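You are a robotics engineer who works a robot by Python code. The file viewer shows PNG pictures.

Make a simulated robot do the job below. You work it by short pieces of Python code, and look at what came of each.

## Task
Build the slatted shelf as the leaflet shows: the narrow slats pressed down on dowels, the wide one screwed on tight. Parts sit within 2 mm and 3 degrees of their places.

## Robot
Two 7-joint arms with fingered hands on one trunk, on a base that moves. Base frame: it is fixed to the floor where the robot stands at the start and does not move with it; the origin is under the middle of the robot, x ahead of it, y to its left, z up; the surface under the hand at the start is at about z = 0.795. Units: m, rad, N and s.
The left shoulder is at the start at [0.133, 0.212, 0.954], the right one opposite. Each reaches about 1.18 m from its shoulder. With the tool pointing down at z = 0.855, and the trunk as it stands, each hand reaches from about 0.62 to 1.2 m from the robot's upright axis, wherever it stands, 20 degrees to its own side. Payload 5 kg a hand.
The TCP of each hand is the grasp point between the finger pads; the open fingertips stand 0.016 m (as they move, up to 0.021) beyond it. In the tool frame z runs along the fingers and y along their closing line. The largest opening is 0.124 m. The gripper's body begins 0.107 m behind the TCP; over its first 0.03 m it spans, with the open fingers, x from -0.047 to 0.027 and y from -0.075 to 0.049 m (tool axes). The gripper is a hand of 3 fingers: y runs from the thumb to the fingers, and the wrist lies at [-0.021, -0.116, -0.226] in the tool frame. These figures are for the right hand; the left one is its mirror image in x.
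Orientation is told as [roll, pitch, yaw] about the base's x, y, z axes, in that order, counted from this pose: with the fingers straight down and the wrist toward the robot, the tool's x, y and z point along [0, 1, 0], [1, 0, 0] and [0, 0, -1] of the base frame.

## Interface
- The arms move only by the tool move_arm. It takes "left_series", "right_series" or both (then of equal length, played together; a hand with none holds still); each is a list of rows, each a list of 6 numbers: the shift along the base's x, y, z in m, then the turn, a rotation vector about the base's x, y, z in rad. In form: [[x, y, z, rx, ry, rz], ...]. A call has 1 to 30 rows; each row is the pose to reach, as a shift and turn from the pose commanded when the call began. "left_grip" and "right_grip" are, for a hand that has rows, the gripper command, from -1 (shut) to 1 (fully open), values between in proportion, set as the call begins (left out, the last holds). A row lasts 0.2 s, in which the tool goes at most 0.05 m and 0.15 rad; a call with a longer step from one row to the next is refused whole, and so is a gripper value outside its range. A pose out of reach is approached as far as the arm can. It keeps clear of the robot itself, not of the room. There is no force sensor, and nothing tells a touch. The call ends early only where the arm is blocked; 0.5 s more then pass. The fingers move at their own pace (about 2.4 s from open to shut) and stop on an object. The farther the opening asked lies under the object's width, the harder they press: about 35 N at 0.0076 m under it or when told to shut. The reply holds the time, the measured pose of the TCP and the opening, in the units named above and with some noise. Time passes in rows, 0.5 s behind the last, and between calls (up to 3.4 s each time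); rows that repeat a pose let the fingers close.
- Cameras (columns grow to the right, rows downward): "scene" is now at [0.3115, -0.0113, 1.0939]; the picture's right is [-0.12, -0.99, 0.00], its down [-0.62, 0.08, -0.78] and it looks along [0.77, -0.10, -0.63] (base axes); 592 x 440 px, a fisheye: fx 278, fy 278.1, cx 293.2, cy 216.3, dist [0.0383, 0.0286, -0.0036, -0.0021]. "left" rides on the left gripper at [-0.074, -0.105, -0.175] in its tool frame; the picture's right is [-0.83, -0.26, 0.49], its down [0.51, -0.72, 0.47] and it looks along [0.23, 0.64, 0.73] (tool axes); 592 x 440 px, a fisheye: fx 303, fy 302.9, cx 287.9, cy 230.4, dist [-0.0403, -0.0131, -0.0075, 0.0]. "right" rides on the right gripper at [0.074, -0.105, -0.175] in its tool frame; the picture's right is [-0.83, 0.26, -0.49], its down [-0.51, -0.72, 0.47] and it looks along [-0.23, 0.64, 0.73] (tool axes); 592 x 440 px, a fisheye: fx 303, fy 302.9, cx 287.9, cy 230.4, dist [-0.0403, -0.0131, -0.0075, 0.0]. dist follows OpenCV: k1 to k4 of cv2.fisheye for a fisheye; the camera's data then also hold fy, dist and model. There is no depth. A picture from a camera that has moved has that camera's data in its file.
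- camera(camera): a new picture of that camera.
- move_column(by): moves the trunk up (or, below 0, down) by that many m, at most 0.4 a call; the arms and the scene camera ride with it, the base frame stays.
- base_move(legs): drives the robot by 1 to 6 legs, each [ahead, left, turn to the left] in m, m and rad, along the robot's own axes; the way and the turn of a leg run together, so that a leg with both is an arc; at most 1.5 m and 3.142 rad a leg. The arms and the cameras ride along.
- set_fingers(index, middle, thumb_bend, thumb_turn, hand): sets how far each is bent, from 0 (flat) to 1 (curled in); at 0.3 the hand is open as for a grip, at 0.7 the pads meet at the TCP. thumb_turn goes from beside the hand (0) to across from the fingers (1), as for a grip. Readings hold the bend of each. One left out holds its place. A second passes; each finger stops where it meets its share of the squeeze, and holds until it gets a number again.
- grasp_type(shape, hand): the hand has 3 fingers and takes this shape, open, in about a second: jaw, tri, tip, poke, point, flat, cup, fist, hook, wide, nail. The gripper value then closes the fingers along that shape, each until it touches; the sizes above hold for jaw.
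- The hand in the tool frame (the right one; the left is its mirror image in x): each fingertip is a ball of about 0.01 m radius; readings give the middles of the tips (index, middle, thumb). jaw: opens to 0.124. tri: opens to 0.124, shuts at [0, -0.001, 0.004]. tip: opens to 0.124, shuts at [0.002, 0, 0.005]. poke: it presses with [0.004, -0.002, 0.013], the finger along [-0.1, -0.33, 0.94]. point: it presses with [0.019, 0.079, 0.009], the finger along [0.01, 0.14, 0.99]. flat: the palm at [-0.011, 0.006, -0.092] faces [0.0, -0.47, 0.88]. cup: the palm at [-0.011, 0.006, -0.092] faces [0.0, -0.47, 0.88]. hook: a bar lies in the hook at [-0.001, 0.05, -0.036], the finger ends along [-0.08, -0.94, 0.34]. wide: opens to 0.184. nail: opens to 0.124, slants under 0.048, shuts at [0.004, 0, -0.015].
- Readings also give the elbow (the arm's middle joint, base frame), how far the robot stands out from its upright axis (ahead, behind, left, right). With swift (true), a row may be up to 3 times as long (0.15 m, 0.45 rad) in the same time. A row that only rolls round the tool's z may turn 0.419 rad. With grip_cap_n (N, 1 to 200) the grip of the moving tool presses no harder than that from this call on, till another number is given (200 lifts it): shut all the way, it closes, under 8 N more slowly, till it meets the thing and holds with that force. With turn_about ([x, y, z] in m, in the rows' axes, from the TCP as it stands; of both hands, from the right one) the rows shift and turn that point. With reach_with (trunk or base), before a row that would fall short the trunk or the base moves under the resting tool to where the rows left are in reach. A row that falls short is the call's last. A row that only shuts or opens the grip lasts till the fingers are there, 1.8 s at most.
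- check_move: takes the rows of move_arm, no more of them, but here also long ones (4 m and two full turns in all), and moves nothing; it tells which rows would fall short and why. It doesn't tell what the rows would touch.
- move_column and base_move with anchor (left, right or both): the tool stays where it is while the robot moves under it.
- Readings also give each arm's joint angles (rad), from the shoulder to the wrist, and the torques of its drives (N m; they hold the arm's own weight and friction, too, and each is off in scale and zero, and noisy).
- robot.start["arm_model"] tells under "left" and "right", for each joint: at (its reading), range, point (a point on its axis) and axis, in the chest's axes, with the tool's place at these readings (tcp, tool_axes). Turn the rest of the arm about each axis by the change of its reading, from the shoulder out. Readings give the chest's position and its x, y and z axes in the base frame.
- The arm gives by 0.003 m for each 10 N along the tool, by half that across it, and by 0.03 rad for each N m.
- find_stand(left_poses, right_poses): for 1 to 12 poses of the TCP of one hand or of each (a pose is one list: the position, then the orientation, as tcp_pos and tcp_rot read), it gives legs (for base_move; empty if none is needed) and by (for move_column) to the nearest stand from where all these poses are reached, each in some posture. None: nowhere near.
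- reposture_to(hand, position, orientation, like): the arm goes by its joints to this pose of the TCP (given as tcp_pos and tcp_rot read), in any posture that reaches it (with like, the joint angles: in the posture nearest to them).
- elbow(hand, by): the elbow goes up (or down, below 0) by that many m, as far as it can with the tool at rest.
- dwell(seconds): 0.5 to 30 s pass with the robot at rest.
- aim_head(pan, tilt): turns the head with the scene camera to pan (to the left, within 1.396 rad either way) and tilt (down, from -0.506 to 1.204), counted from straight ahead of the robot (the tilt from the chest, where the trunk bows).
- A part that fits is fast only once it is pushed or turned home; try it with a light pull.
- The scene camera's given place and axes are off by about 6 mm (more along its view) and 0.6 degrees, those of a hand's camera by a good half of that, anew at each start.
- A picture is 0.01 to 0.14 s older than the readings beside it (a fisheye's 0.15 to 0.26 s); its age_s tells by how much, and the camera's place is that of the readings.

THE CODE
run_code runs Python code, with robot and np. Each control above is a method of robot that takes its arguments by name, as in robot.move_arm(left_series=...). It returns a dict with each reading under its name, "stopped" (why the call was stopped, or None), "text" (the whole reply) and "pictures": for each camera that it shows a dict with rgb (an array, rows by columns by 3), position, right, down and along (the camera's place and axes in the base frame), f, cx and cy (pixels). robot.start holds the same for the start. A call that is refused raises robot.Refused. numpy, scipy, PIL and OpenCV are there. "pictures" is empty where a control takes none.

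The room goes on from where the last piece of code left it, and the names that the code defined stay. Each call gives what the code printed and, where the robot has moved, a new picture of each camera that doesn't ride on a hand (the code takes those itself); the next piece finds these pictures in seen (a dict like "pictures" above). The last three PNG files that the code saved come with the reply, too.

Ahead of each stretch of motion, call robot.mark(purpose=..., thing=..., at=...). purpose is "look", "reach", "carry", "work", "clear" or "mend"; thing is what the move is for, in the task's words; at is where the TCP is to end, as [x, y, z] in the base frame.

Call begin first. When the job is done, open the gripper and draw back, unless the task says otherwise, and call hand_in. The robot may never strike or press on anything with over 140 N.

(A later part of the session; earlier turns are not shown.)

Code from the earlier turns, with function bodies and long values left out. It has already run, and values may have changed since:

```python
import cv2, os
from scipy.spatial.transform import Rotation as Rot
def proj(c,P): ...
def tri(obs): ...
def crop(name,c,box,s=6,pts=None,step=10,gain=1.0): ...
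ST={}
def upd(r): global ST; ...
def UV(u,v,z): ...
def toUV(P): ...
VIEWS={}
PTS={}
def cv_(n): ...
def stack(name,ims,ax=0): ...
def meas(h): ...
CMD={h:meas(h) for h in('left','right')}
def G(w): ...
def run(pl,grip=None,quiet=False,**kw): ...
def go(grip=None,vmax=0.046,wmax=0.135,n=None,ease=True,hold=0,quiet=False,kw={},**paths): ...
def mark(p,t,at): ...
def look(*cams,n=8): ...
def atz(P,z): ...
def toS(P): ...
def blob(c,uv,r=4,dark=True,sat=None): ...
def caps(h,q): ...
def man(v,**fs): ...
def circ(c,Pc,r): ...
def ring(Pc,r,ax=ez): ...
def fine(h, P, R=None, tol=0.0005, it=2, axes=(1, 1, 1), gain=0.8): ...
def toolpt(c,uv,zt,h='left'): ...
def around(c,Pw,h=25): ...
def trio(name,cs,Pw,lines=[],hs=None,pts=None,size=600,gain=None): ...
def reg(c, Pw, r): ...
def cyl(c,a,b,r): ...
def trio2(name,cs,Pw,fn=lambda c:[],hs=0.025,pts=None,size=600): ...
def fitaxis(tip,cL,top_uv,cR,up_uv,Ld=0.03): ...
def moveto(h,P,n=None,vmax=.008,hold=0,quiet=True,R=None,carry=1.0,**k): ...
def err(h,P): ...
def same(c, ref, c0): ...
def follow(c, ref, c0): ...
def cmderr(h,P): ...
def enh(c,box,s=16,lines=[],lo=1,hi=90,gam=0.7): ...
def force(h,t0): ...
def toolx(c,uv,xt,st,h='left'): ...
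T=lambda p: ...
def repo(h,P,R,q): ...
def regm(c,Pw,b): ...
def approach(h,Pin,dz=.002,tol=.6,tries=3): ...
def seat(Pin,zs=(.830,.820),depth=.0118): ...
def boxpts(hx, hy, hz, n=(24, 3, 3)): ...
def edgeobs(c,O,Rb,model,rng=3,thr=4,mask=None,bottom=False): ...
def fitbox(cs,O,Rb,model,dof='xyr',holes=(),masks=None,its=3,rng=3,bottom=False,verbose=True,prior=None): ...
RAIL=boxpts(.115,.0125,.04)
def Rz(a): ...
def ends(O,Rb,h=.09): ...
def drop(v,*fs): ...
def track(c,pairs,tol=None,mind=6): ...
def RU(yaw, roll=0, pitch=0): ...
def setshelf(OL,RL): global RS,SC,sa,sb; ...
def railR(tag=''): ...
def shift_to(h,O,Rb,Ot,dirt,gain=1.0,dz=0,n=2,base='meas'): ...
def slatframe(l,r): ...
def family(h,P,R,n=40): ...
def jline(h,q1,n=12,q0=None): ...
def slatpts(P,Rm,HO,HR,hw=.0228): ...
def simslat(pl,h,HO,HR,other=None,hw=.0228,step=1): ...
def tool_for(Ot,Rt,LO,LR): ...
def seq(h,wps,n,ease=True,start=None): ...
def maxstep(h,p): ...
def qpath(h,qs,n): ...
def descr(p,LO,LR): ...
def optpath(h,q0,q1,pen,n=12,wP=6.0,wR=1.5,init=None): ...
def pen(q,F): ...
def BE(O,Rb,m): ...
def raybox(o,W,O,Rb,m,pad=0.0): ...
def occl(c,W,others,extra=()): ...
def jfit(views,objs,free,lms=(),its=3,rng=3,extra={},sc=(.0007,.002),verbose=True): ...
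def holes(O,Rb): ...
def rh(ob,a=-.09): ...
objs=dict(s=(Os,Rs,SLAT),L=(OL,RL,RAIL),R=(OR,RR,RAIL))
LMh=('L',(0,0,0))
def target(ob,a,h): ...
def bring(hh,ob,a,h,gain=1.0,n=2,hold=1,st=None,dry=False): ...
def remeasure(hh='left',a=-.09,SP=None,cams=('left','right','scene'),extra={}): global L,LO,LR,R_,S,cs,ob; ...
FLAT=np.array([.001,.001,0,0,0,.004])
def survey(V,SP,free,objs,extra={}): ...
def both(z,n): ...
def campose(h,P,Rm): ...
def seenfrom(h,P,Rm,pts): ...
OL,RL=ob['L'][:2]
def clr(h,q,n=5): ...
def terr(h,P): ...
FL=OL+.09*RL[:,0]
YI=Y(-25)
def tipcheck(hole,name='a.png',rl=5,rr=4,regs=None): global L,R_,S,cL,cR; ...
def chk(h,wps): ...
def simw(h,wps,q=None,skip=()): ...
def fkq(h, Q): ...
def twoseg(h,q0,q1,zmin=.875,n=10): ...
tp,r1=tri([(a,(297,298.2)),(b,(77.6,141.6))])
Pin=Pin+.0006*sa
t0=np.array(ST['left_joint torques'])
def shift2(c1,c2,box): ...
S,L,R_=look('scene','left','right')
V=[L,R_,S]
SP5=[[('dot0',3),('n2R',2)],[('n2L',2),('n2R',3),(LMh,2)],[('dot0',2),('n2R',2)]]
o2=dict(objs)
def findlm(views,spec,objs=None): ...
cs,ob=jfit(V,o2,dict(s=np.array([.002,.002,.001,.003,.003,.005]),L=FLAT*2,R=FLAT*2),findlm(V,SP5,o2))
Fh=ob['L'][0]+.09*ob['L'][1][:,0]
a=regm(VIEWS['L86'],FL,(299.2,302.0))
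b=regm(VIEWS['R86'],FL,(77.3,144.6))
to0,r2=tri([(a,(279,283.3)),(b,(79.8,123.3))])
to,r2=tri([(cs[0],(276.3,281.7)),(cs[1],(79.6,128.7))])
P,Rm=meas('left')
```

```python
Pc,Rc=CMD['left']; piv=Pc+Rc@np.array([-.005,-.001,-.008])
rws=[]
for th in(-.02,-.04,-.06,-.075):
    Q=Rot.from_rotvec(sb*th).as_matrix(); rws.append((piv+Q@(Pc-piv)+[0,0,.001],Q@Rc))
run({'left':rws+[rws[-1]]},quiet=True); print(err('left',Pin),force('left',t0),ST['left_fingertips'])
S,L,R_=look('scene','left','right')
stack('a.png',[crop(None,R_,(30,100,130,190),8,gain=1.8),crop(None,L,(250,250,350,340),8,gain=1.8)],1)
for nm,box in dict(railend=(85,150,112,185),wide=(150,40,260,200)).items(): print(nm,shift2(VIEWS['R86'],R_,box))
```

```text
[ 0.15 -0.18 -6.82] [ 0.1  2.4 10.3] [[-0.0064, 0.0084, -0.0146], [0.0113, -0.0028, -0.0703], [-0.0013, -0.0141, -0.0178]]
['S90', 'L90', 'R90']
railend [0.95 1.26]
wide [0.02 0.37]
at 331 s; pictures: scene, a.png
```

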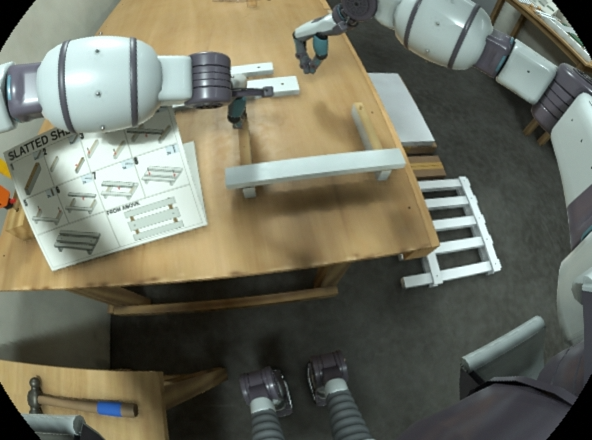

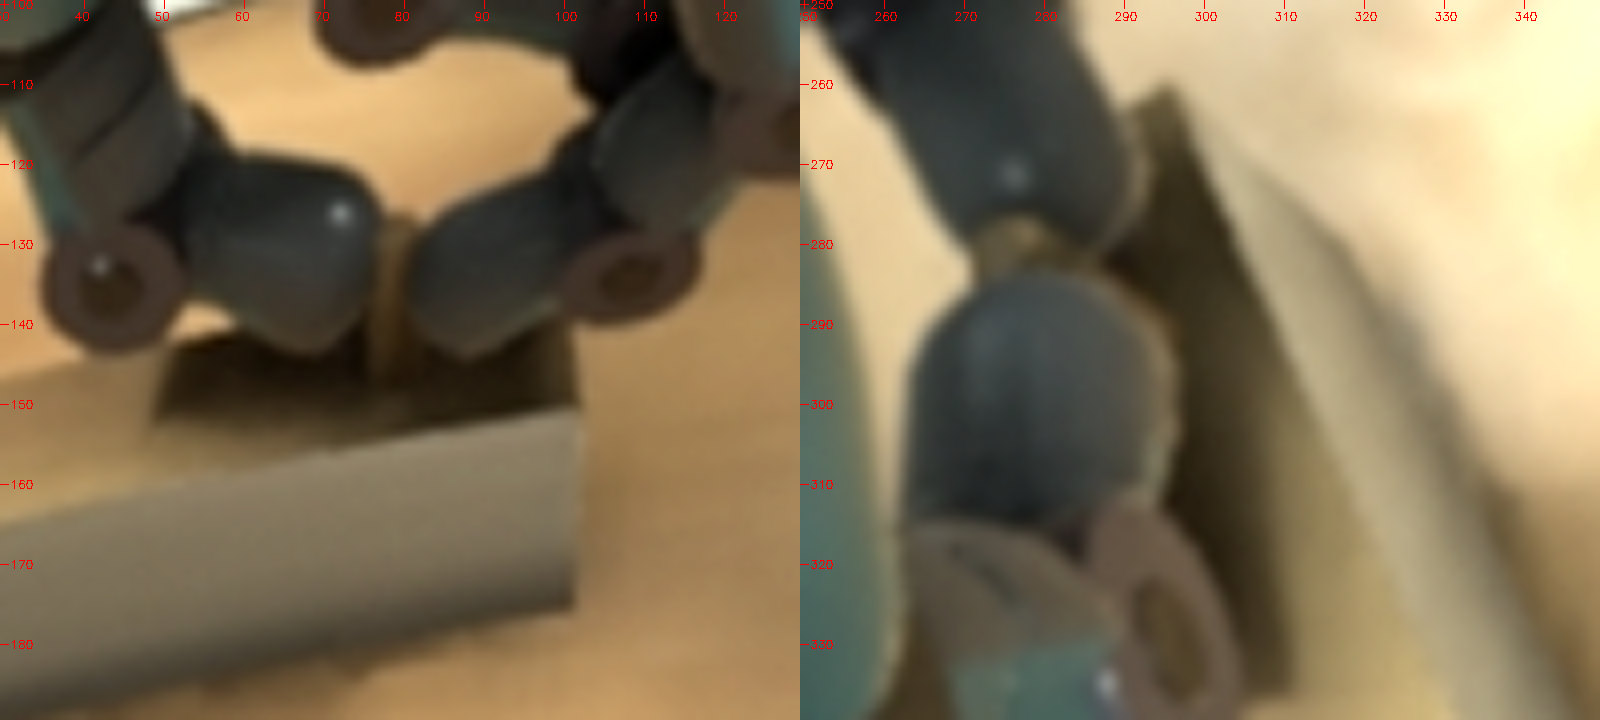

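```python
Pc,Rc=CMD['left']
mark('mend','fourth dowel',atz(Pc,Pin[2]))
go(left=[(atz(Pc,Pin[2]+.000),Rc)],n=3,ease=False,hold=1,quiet=True); print(err('left',Pin),force('left',t0),ST['left_fingertips'])
S,L,R_=look('scene','left','right')
stack('a.png',[enh(cv_(L),(264,270,308,310),s=20,hi=85,gam=.7),enh(cv_(R_),(60,113,100,153),s=20,hi=95,gam=.8)],1)
for nm,box in dict(railend=(85,150,112,185),wide=(150,40,260,200)).items(): print(nm,shift2(VIEWS['R86'],R_,box))
```

```text
[-0.51 -0.42 -0.52] [-0.2 -0.1 -3.6] [[-0.0064, 0.0094, -0.0145], [0.0113, -0.0028, -0.0703], [-0.003, -0.0141, -0.0166]]
['S91', 'L91', 'R91']
railend [-1.45  2.04]
wide [-0.25 -0.04]
at 332 s; pictures: scene, a.png
```

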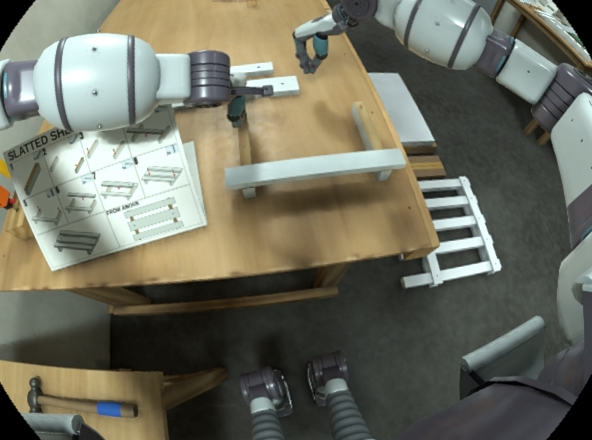

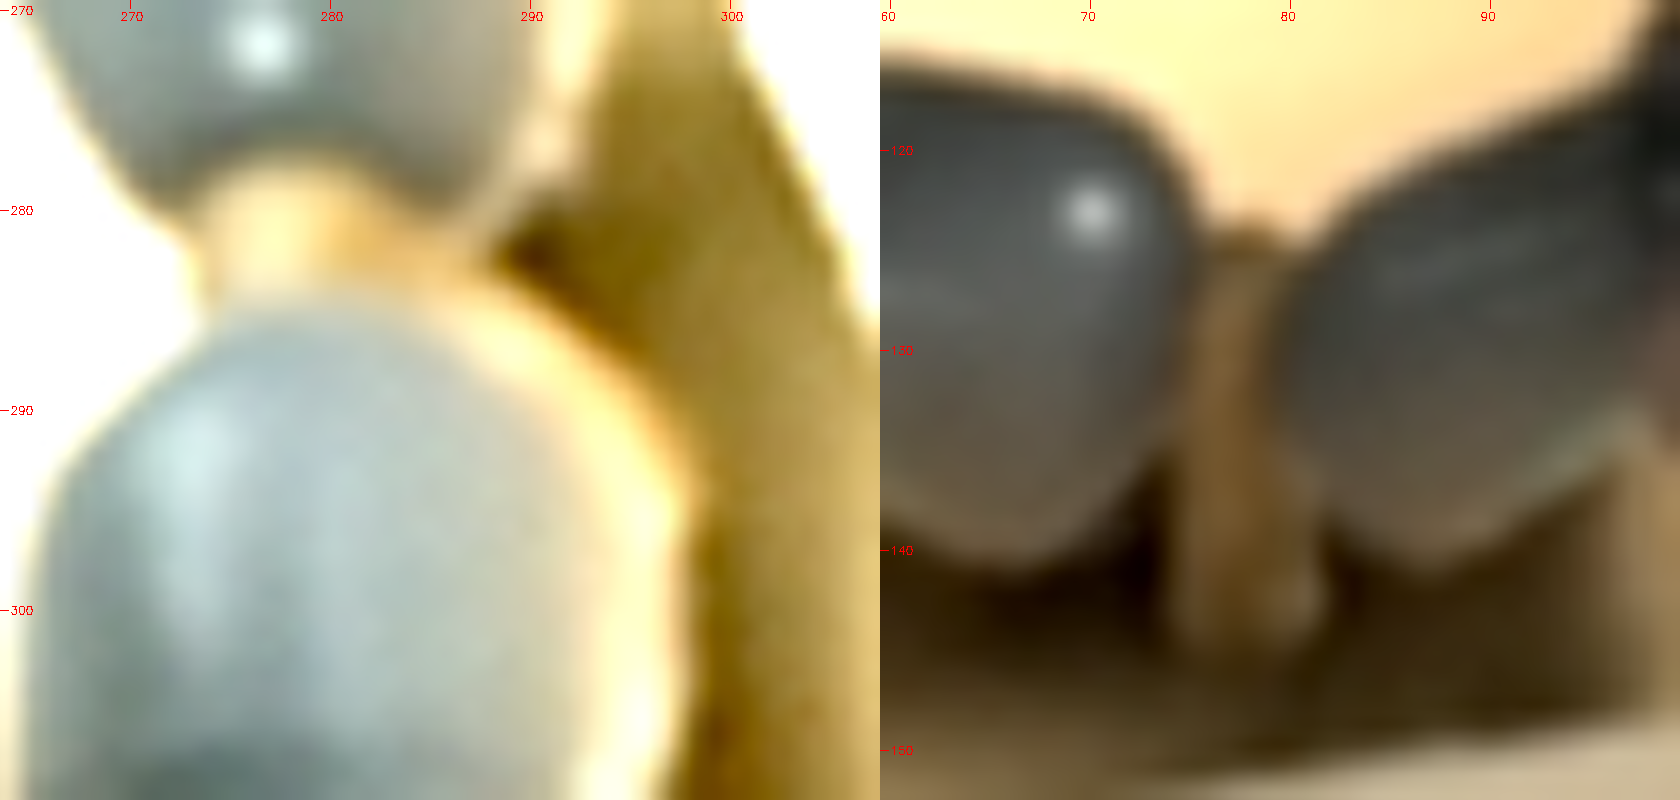

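```python
Pc,Rc=CMD['left']
mark('work','fourth dowel',atz(Pin,.838))
go(left=[(atz(Pc,Pin[2]-.0055),Rc)],n=2,ease=False,quiet=True); print(err('left',Pin),force('left',t0))
run({'left':[CMD['left']]},dict(left=G(.016)),quiet=True)
go(left=[(atz(Pin,.864),YI)],n=3,hold=1,quiet=True)
S,L,R_=look('scene','left','right')
stack('a.png',[enh(cv_(L),(264,270,318,320),s=16,hi=95,gam=.7),enh(cv_(R_),(55,108,105,158),s=16,hi=95,gam=.8)],1)
cs,ob=jfit([L,R_,S],o2,dict(s=np.array([.002,.002,.001,.003,.003,.005]),L=FLAT*2,R=FLAT*2),findlm([L,R_,S],SP5,o2))
print(holes(*ob['s'][:2]),rh(ob),rh(ob,.09))
```

```text
[-0.63  1.66 -5.72] [-0.9  0.4  0.5]
['S92', 'L92', 'R92']
[('L92', 's', 6, 0.03), ('L92', 'L', 27, 0.08), ('L92', 'R', 18, 0.11), ('R92', 'L', 21, 0.08), ('S92', 's', 87, 0.11), ('S92', 'L', 20, 0.12), ('S92', 'R', 44, 0.23)]
lm [('n2R', [0.0, -0.0]), ('n2L', [0.0, -0.0]), ('n2R', [0.2, 0.1]), ('dot0', [-0.0, -0.0])]
cams [[-0.2, -1.2, -0.2, 3.2, 0.9, -0.3], [0.5, -0.2, -0.4, 0.0, 1.1, 1.7], [-0.0, -0.0, 0.1, -0.3, -0.1, -0.5]]
s sd [0.6  0.43 0.57 2.87 2.67 2.52]
L sd [0.41 0.35 0.   0.   0.   2.36]
R sd [0.54 0.56 0.   0.   0.   3.51]
[[ -89.2   153.4    -0.46]
 [ -88.35 -155.99   -0.05]] [[ -88.85  153.38   -0.  ]
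 [ -87.8  -155.96   -0.  ]] [[  91.15  154.68   -0.  ]
 [  92.2  -155.71   -0.  ]]
at 336 s; pictures: scene, a.png
```

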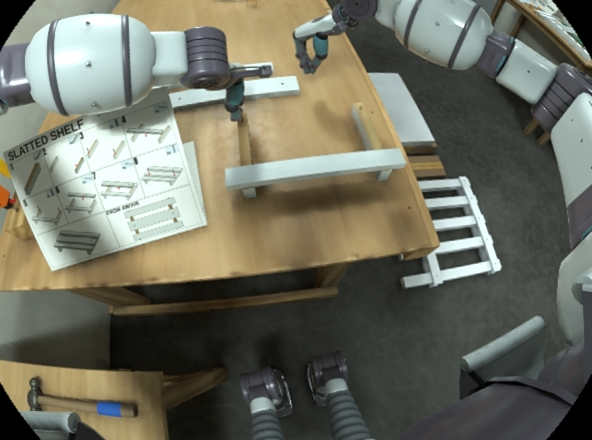

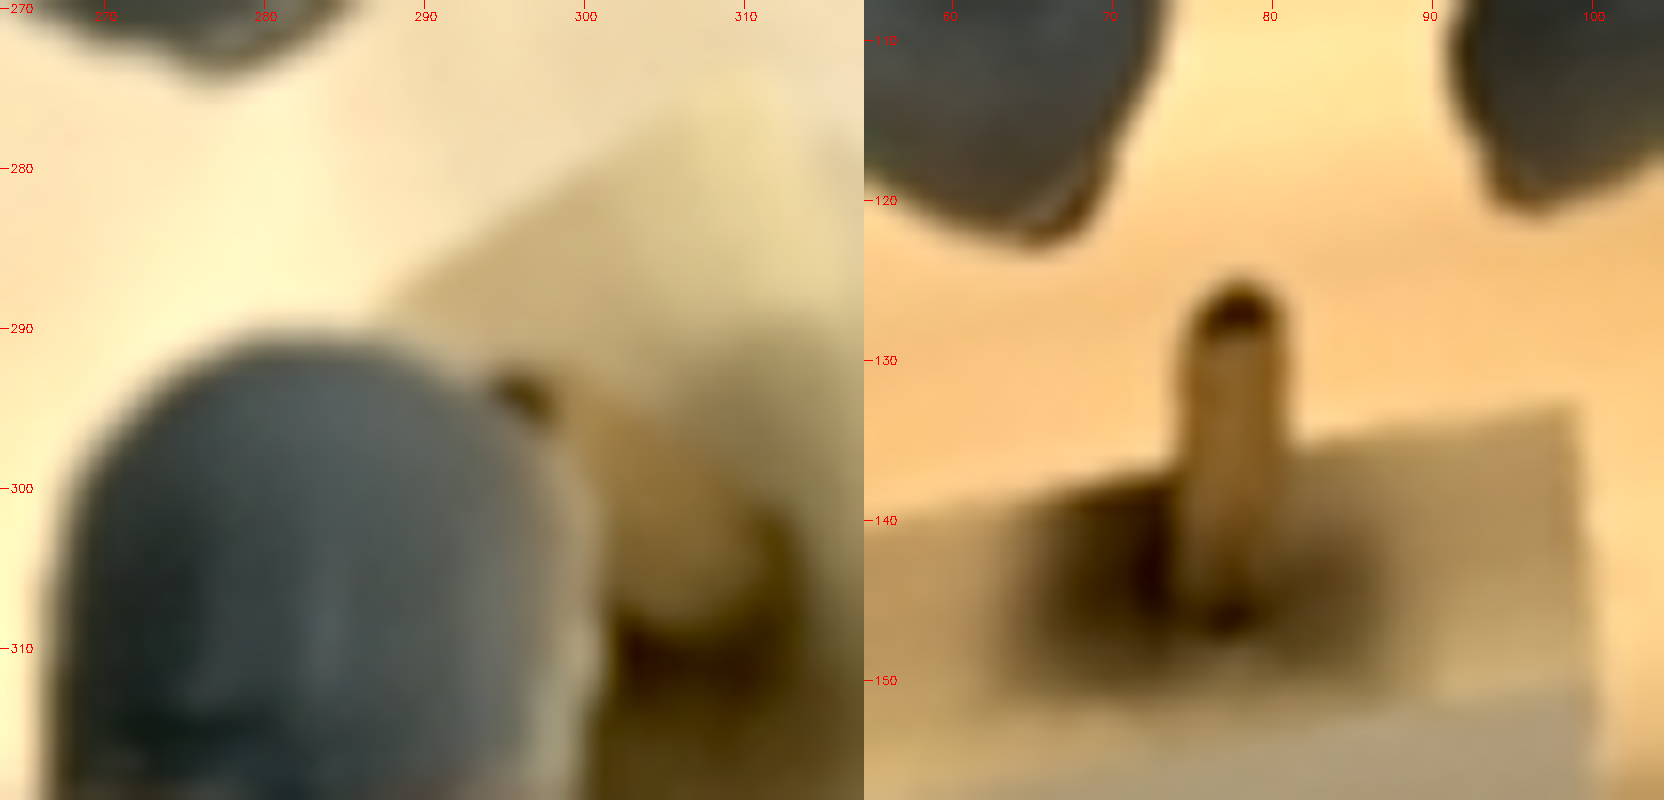

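```python
Fh=ob['L'][0]+.09*ob['L'][1][:,0]; Pin=atz(Fh-YI@np.array([-.0045,-.002,0]),Pin[2])
run({'left':[CMD['left']]},dict(left=-1),quiet=True,grip_cap_n=20); print('shut',err('left',Pin),ST['left_fingertips'])
t0=np.array(ST['left_joint torques'])
def pressd(z,n):
    r=go(left=[(atz(Pin,z),YI)],n=n,quiet=True,ease=False); tp=np.array(ST['left_fingertips'])
    print(z,'contact %.4f'%(ST['left_tcp_pos'][2]-tp[[0,2],2].mean()),err('left',Pin),force('left',t0),r['stopped'],tp[[0,2]].tolist())
pressd(.840,5)
R_=look('right'); stack('a.png',[enh(cv_(R_),(55,108,105,158),s=16,hi=95,gam=.8)],1)
```

```text
shut [ 0.69  0.46 20.68] [[-0.0069, 0.0062, -0.015], [0.0121, -0.0036, -0.059], [-0.003, -0.0091, -0.0167]]
0.84 contact 0.8679 [ 0.76 -0.9   6.78] [ 0.  -0.8 22.3] None [[-0.0072, 0.006, -0.0166], [-0.0009, -0.0075, -0.0174]]
['R93']
at 339 s; pictures: scene, a.png
```

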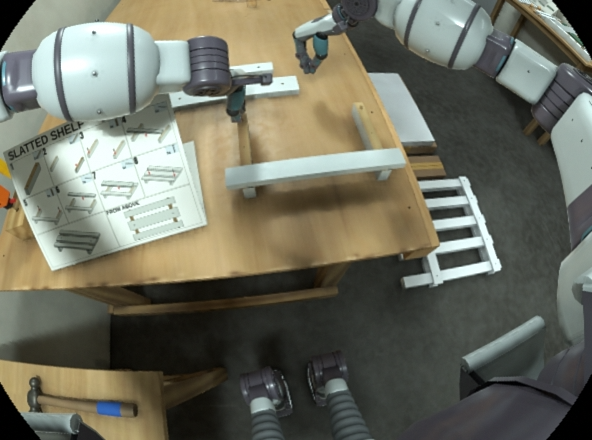

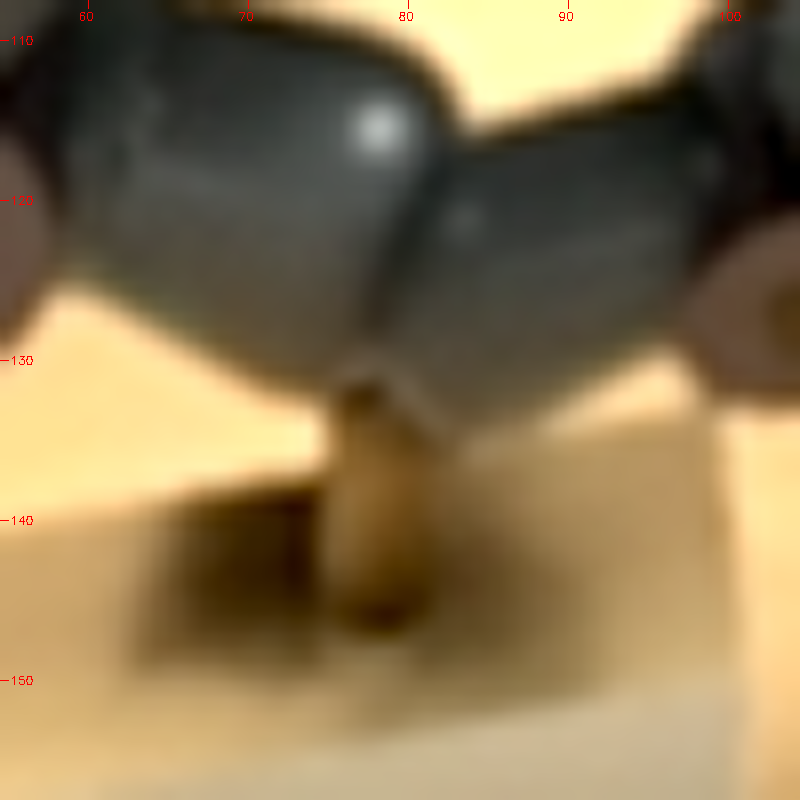

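```python
pressd(.830,2)
pressd(.820,2)
R_=look('right'); stack('a.png',[enh(cv_(R_),(55,108,105,158),s=16,hi=95,gam=.8)],1)
```

```text
0.83 contact 0.8602 [-0.52 -0.31 -0.92] [-1.1  0.2 34.9] None [[-0.0072, 0.006, -0.0166], [-0.0009, -0.0075, -0.0174]]
0.82 contact 0.8569 [-0.67 -0.79 -4.42] [-9.   3.8 53.7] None [[-0.0068, 0.0046, -0.0166], [-0.0011, -0.0083, -0.0177]]
['R94']
at 341 s; pictures: scene, a.png
```

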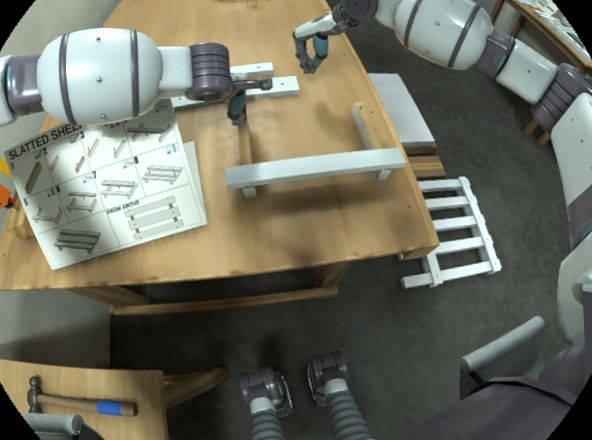

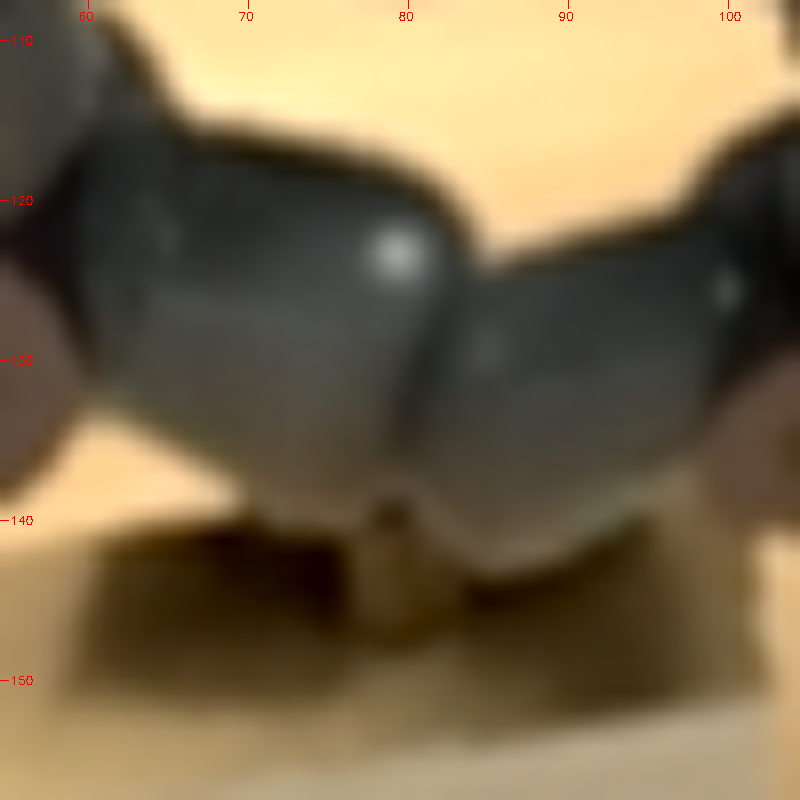

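```python
pressd(.815,1)
R_=look('right'); stack('a.png',[enh(cv_(c),(55,108,105,158),s=16,hi=95,gam=.8) for c in(VIEWS['R94'],R_)],1)
```

```text
0.815 contact 0.8538 [ 0.61 -0.21 -7.82] [-10.1   4.9  60.8] None [[-0.0068, 0.0046, -0.0166], [-0.0007, -0.0069, -0.0185]]
['R95']
at 341 s; pictures: scene, a.png
```

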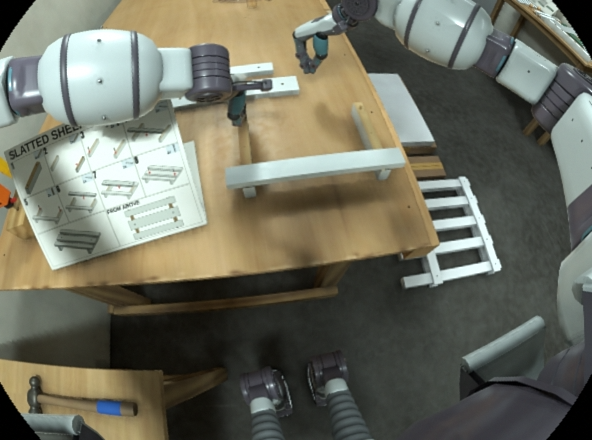

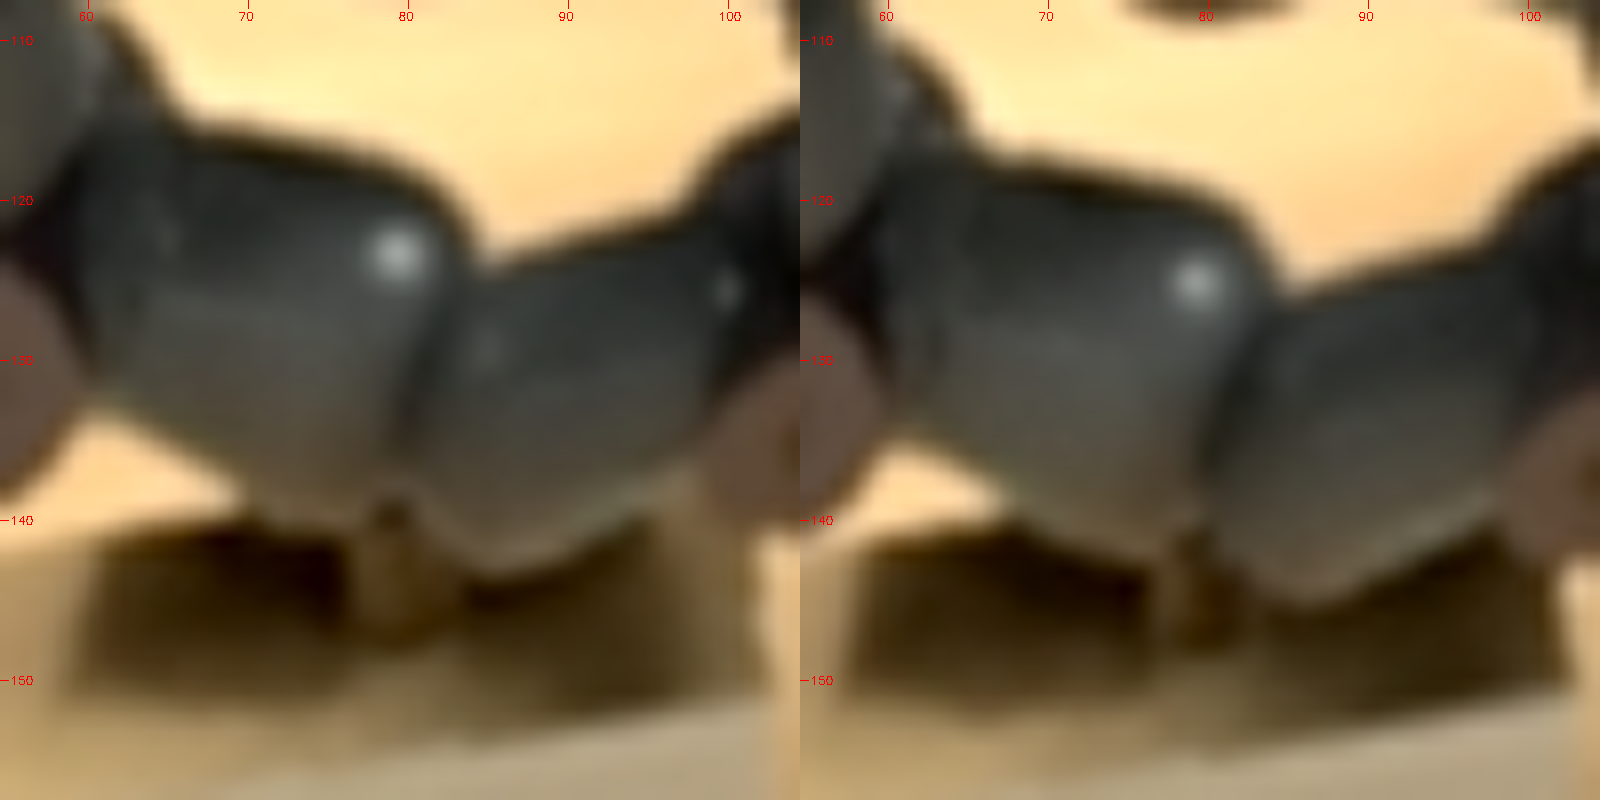

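```python
pressd(.809,2)
R_=look('right'); stack('a.png',[enh(cv_(c),(55,108,105,158),s=16,hi=95,gam=.8) for c in(VIEWS['R95'],R_)],1)
print(shift2(VIEWS['R94'],VIEWS['R95'],(60,112,100,135)),shift2(VIEWS['R95'],R_,(60,112,100,135)),shift2(VIEWS['R95'],R_,(85,150,112,185)),shift2(VIEWS['R94'],VIEWS['R95'],(85,150,112,185)))
```

```text
0.809 contact 0.8527 [ 0.22  0.29 -9.32] [-9.   5.9 70.7] None [[-0.0072, 0.0057, -0.0173], [-0.0007, -0.0069, -0.0185]]
['R96']
[0.1  1.88] [0.39 1.76] [0.74 0.53] [0.09 0.08]
at 342 s; pictures: scene, a.png
```

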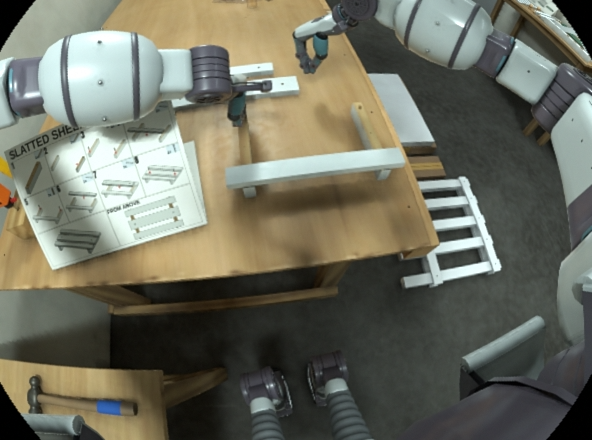

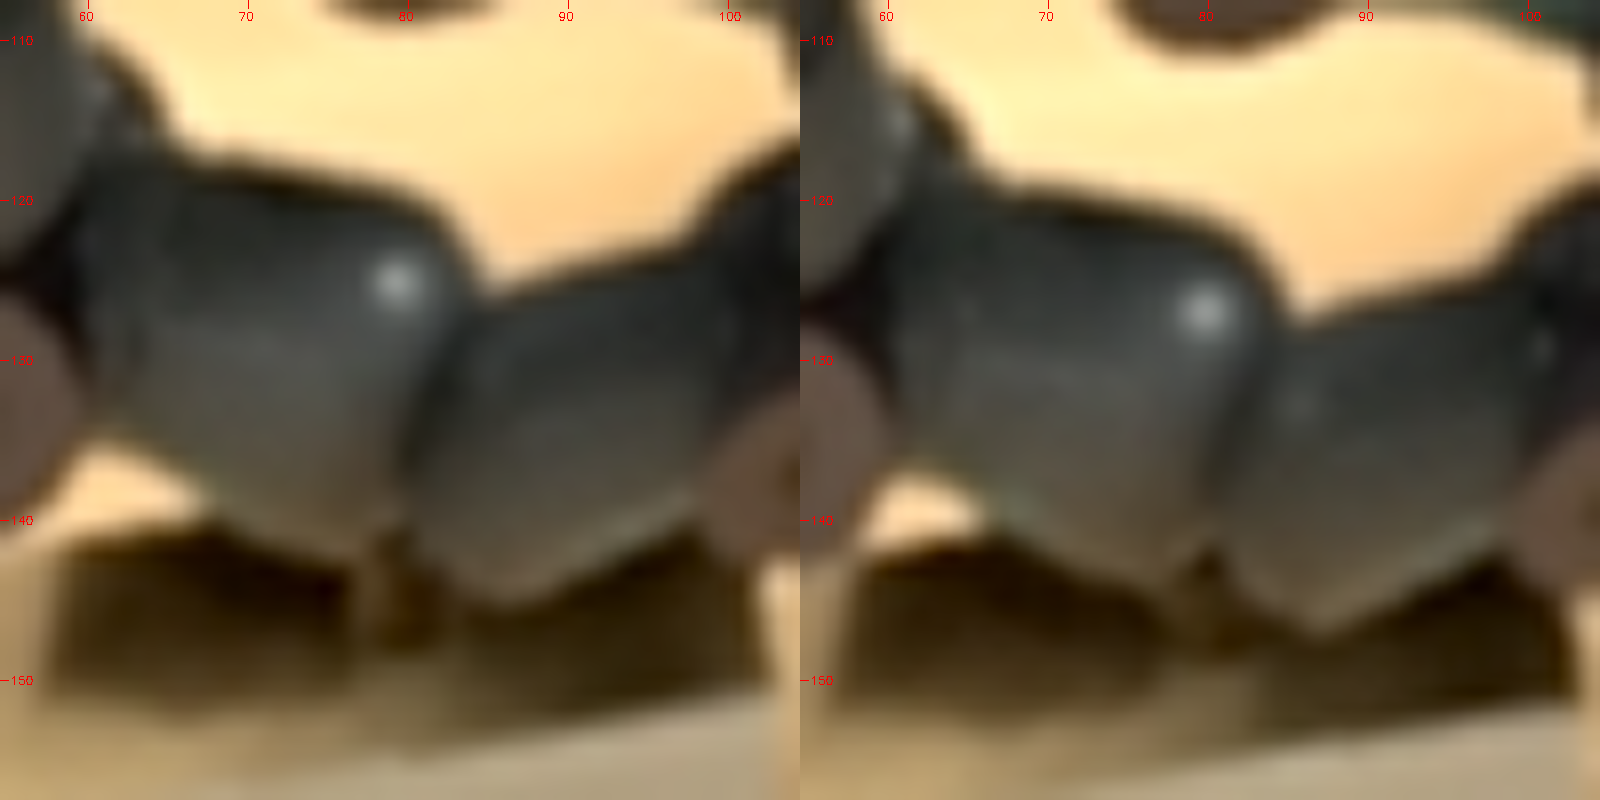

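```python
mark('clear','fourth dowel',atz(Pin,.90))
go(left=[(atz(Pin,.90),YI)],n=5,hold=1,quiet=True)
S,L,R_=look('scene','left','right')
cs,ob=jfit([L,R_,S],o2,dict(s=np.array([.002,.002,.001,.003,.003,.005]),L=FLAT*2,R=FLAT*2),findlm([L,R_,S],SP5,o2))
print(holes(*ob['s'][:2]),rh(ob),rh(ob,.09)); Fh=ob['L'][0]+.09*ob['L'][1][:,0]; Fr=ob['R'][0]+.09*ob['R'][1][:,0]
def dview(c,F,h=.012,hs=15,s=20,hi=99):
    u,v=np.round(proj(c,F+[0,0,h/2])).astype(int); b=(u-hs,v-hs,u+hs,v+hs)
    return np.concatenate([enh(c,b,s=s,hi=hi,gam=.8),enh(c,b,s=s,hi=hi,gam=.8,lines=cyl(c,F,F+[0,0,h],.0037))],0)
stack('a.png',[dview(cs[1],Fh),dview(cs[0],Fh),dview(cs[0],Fr)],1)
```

```text
['S97', 'L97', 'R97']
[('L97', 's', 1, 0.46), ('L97', 'L', 31, 0.05), ('L97', 'R', 20, 0.06), ('R97', 'L', 28, 0.09), ('S97', 's', 86, 0.1), ('S97', 'L', 24, 0.14), ('S97', 'R', 45, 0.21)]
lm [('n2R', [0.1, 0.1]), ('n2L', [-0.0, -0.0]), ('n2R', [0.1, -0.0]), ('dot0', [0.0, 0.0]), ('n2R', [0.0, 0.1])]
cams [[-0.1, 0.2, -0.1, -0.4, 1.3, 1.1], [0.0, 0.3, -0.1, -0.2, -0.1, -0.8], [-0.0, -0.1, 0.1, -0.1, -0.0, 0.0]]
s sd [0.62 0.63 0.75 2.87 2.76 2.6 ]
L sd [0.37 0.33 0.   0.   0.   2.01]
R sd [0.5  0.51 0.   0.   0.   3.59]
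[[ -88.85  153.13   -0.45]
 [ -88.23 -156.27    0.12]] [[ -88.49  153.31   -0.  ]
 [ -87.76 -156.24   -0.  ]] [[  91.51  154.53   -0.  ]
 [  92.24 -155.07   -0.  ]]
at 346 s; pictures: scene, a.png
```

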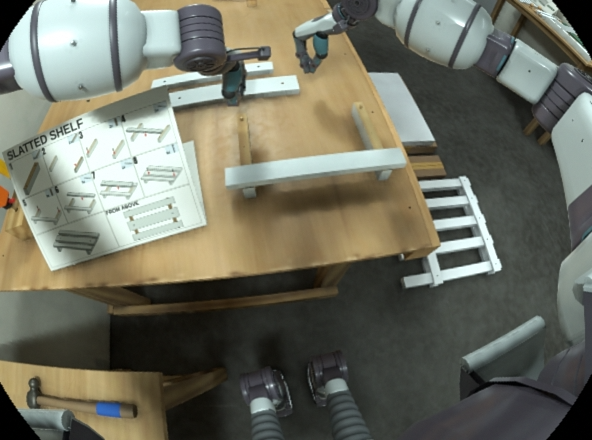

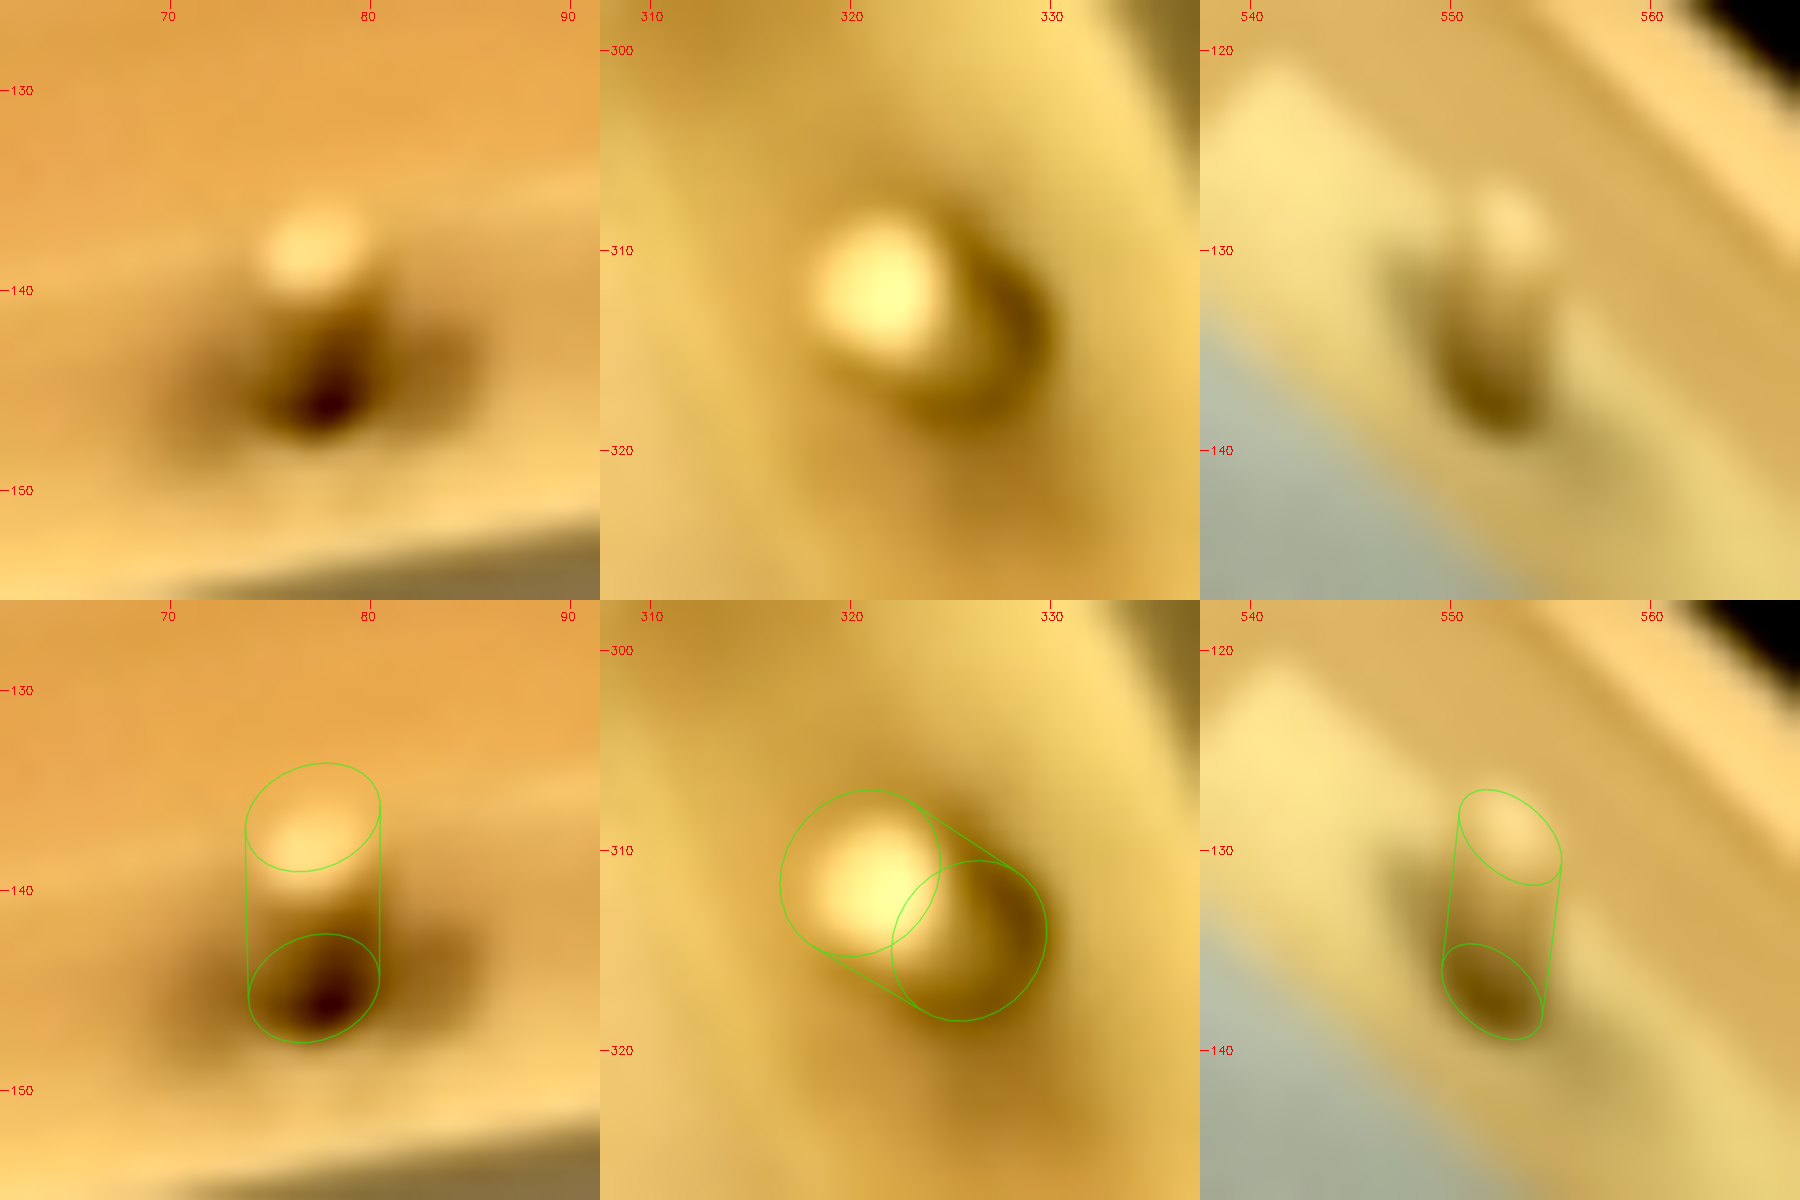

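```python
objs.update(ob); N1=ob['s']; OL,RL=ob['L'][:2]; OR,RR=ob['R'][:2]; FL=Fh; FR=Fr
done=set()
for n,c in VIEWS.items():
    if 'st' not in c or 'left_fingertips' not in c['st']: continue
    st=c['st']; P=np.array(st['left_tcp_pos']); u=toUV(P); tp=np.array(st['left_fingertips'])
    if n[1:] in done or u[0]>.8 or u[2]>.9 or tp[0,2]>-.005: continue
    done.add(n[1:]); print(n,st.get('time',''),np.round(u,4),'ball %.4f'%(P[2]-tp[[0,2],2].mean()),'gap %.4f'%(tp[0,1]-tp[2,1]),np.round(st['left_joint torques'],1))
print([k for k in ST.keys()])
```

```text
S28  [ 0.7615 -0.2475  0.8627] ball 0.8778 gap 0.0221 [51.3 -2.8 26.   2.  -1.4 -0.1  0.4]
S29  [ 0.7644 -0.25    0.8485] ball 0.8636 gap 0.0219 [50.2 -7.  25.7  3.9 -1.3  0.   0.4]
S30  [ 0.7652 -0.2471  0.842 ] ball 0.8571 gap 0.0219 [49.7 -9.1 25.2  5.7 -1.4 -0.   0.4]
R31  [ 0.7652 -0.2471  0.842 ] ball 0.8571 gap 0.0219 [49.7 -9.1 25.2  5.7 -1.4 -0.   0.4]
S32  [ 0.7645 -0.2482  0.8336] ball 0.8486 gap 0.0207 [47.8 -7.4 24.3  5.4 -1.3  0.2  0.4]
S33  [ 0.763  -0.2495  0.8542] ball 0.8701 gap 0.0382 [49.6 -8.8 25.4  5.7 -1.4  0.   0.4]
S34  [ 0.7655 -0.2492  0.8422] ball 0.8589 gap 0.0127 [42.1 -3.6 17.2  3.4  0.5 -0.8 -0. ]
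S35  [ 0.7671 -0.2487  0.8401] ball 0.8569 gap 0.0134 [29.9 -0.5  4.3 -0.   2.4 -0.4 -0.2]
S36  [ 0.7669 -0.2385  0.8968] ball 0.9130 gap 0.0139 [49.4 -7.5 25.5  4.2 -1.3  0.1  0.4]
R37  [ 0.7646 -0.2462  0.8328] ball 0.8483 gap 0.0220 [49.5 -8.6 24.8  5.5 -1.2 -0.   0.3]
R38  [ 0.7642 -0.2457  0.8366] ball 0.8517 gap 0.0212 [49.7 -9.6 26.3  5.2 -1.4 -0.1  0.3]
S44  [0.7504 0.0603 0.8596] ball 0.8746 gap 0.0233 [48.5 -1.  21.7  1.8 -1.3 -0.3  0.3]
S45  [0.7511 0.0583 0.8398] ball 0.8548 gap 0.0233 [47.7 -1.6 21.2  2.2 -1.2 -0.2  0.4]
S46  [0.7517 0.0685 0.8961] ball 0.9126 gap 0.0138 [47.4 -1.4 20.9  0.2 -1.1 -0.1  0.3]
['stopped', 'clock', 'left_tcp_pos', 'left_tcp_rot', 'left_width', 'left_shape', 'left_bend', 'left_fingertips', 'left_joint angles', 'left_joint torques', 'left_elbow', 'right_tcp_pos', 'right_tcp_rot', 'right_width', 'right_shape', 'right_bend', 'right_fingertips', 'right_joint angles', 'right_joint torques', 'right_elbow', "left joints allow a turn about the tool's z of", 'trunk travel left (down, up)', 'robot x, y, heading', 'stands out', 'chest position', 'chest axes', 'head pan, tilt']
at 346 s; pictures: none, as the robot has not moved
```

```python
RpR=RU(45); PdR=atz(FR-RpR@np.array([.0045,-.002,0]),.853)
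mark('mend','third dowel',PdR)
upd(robot.grasp_type(shape='nail',hand='right'))
go(right=[(UV(1.0,-.19,.892),RpR),(atz(PdR,.88),RpR),(PdR,RpR)],n=11,hold=1,grip=dict(right=-1),kw=dict(grip_cap_n=20)); print(ST['right_fingertips'],err('right',PdR))
if ST['right_fingertips'][0][1]>.009: run({'right':[CMD['right']]},dict(right=-1),quiet=True); print(ST['right_fingertips'],err('right',PdR))
S,L,R_=look('scene','left','right')
stack('a.png',[dview(cv_(L),FR,hs=22,s=14),dview(cv_(R_),FR,hs=22,s=14)],1)
```

```text
right t 350.5 uv [ 0.9439 -0.2485  0.8518] rpy [ 0.11  0.17 22.98] err mm [-0.5  1.  -1.2] mrad [-0.7  3.5 -0.4] w 0.0383 
   q [ 1.682  1.232 -1.354  1.874  1.417 -0.808 -0.035] elbow uv [ 0.5372 -0.6237  1.1371] tq [23.35 14.33 14.47  4.1   0.21  1.7   0.17]
[[0.0043, 0.0275, -0.0146], [-0.0131, -0.0042, -0.0573], [0.0035, -0.0313, -0.0165]] [-0.45  0.99 -1.2 ]
[[0.0051, 0.016, -0.0141], [-0.0131, -0.0042, -0.0573], [0.003, -0.0227, -0.016]] [-0.45  0.99 -1.1 ]
['S98', 'L98', 'R98']
at 354 s; pictures: scene, a.png
```

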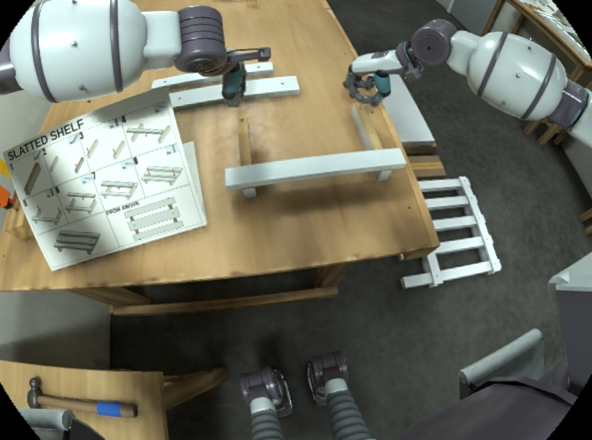

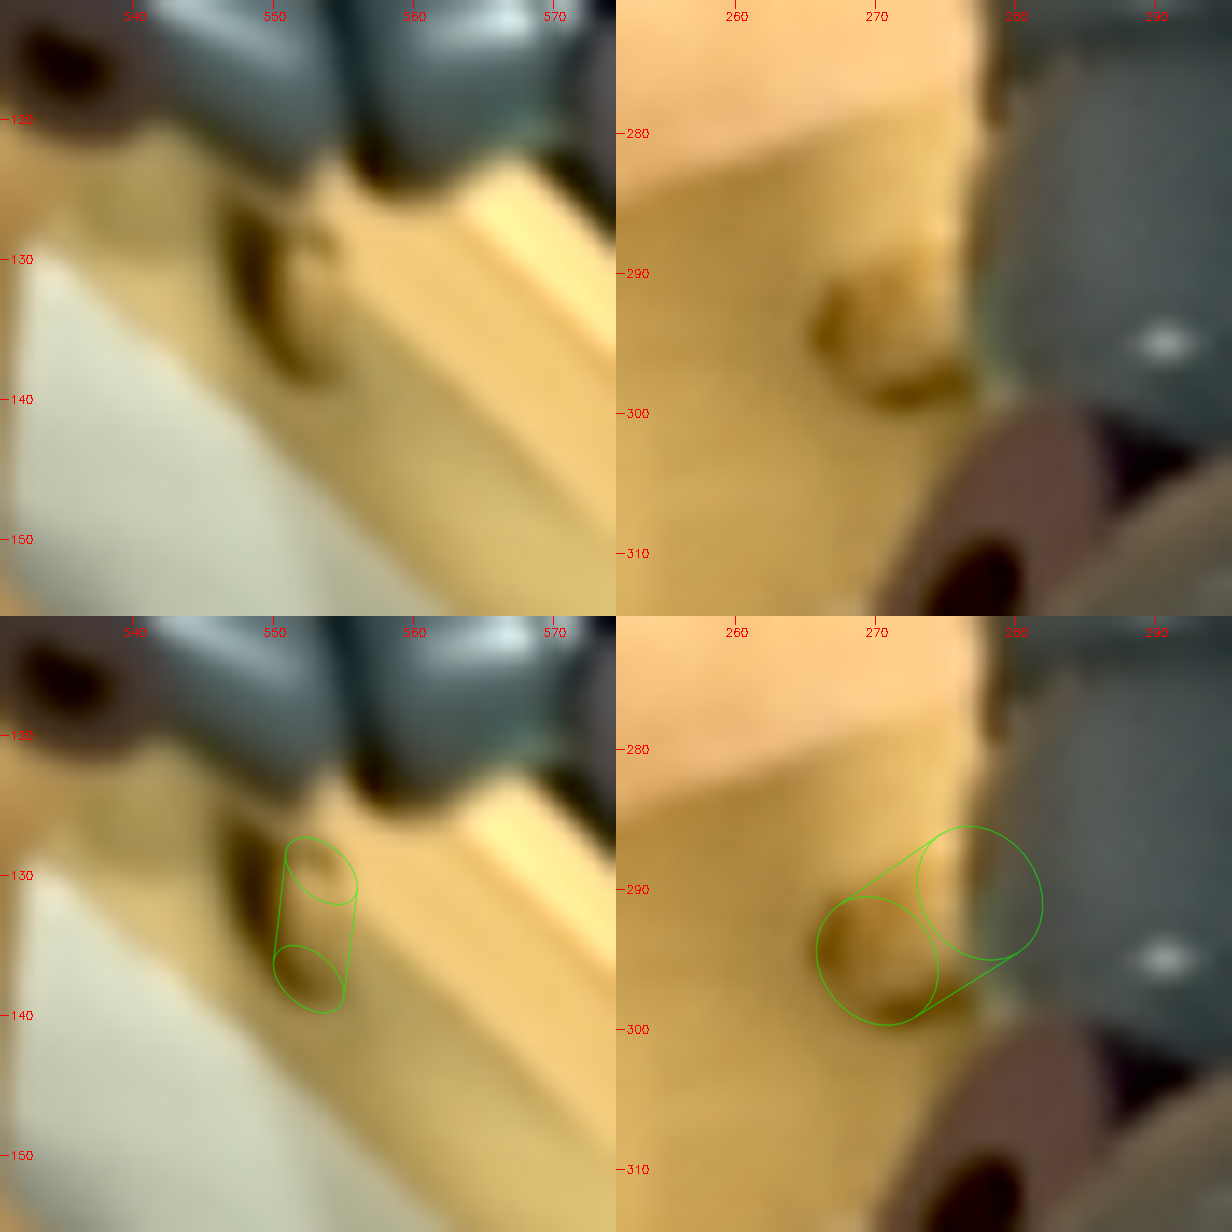

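```python
t0=np.array(ST['right_joint torques']); PV=[]
def pressr(z,n,Pd):
    r=go(right=[(atz(Pd,z),CMD['right'][1])],n=n,quiet=True,ease=False); tp=np.array(ST['right_fingertips'])
    print(z,'contact %.4f'%(ST['right_tcp_pos'][2]-tp[[0,2],2].mean()),err('right',Pd),force('right',t0),r['stopped'],tp[[0,2]].tolist()); PV.append(look('left','right'))
mark('work','third dowel',atz(PdR,.836))
for z,n in((.828,5),(.818,2),(.809,2)): pressr(z,n,PdR)
stack('a.png',[enh(cv_(v[0]),(530,105,580,150),s=12,hi=97,gam=.8) for v in PV],1)
```

```text
0.828 contact 0.8563 [  0.72  -0.17 -13.3 ] [-3.9 -0.6 19.5] None [[0.0075, 0.0042, -0.0159], [0.0034, -0.0091, -0.0174]]
['L99', 'R99']
0.818 contact 0.8559 [  0.4    0.99 -15.3 ] [-1.1 -0.8 30.5] None [[0.008, 0.0041, -0.0169], [0.0035, -0.0098, -0.0196]]
['L100', 'R100']
0.809 contact 0.8537 [  1.32   1.11 -18.8 ] [-0.   0.7 37.3] None [[0.007, 0.0046, -0.0189], [0.0029, -0.0105, -0.02]]
['L101', 'R101']
at 362 s; pictures: scene, a.png
```

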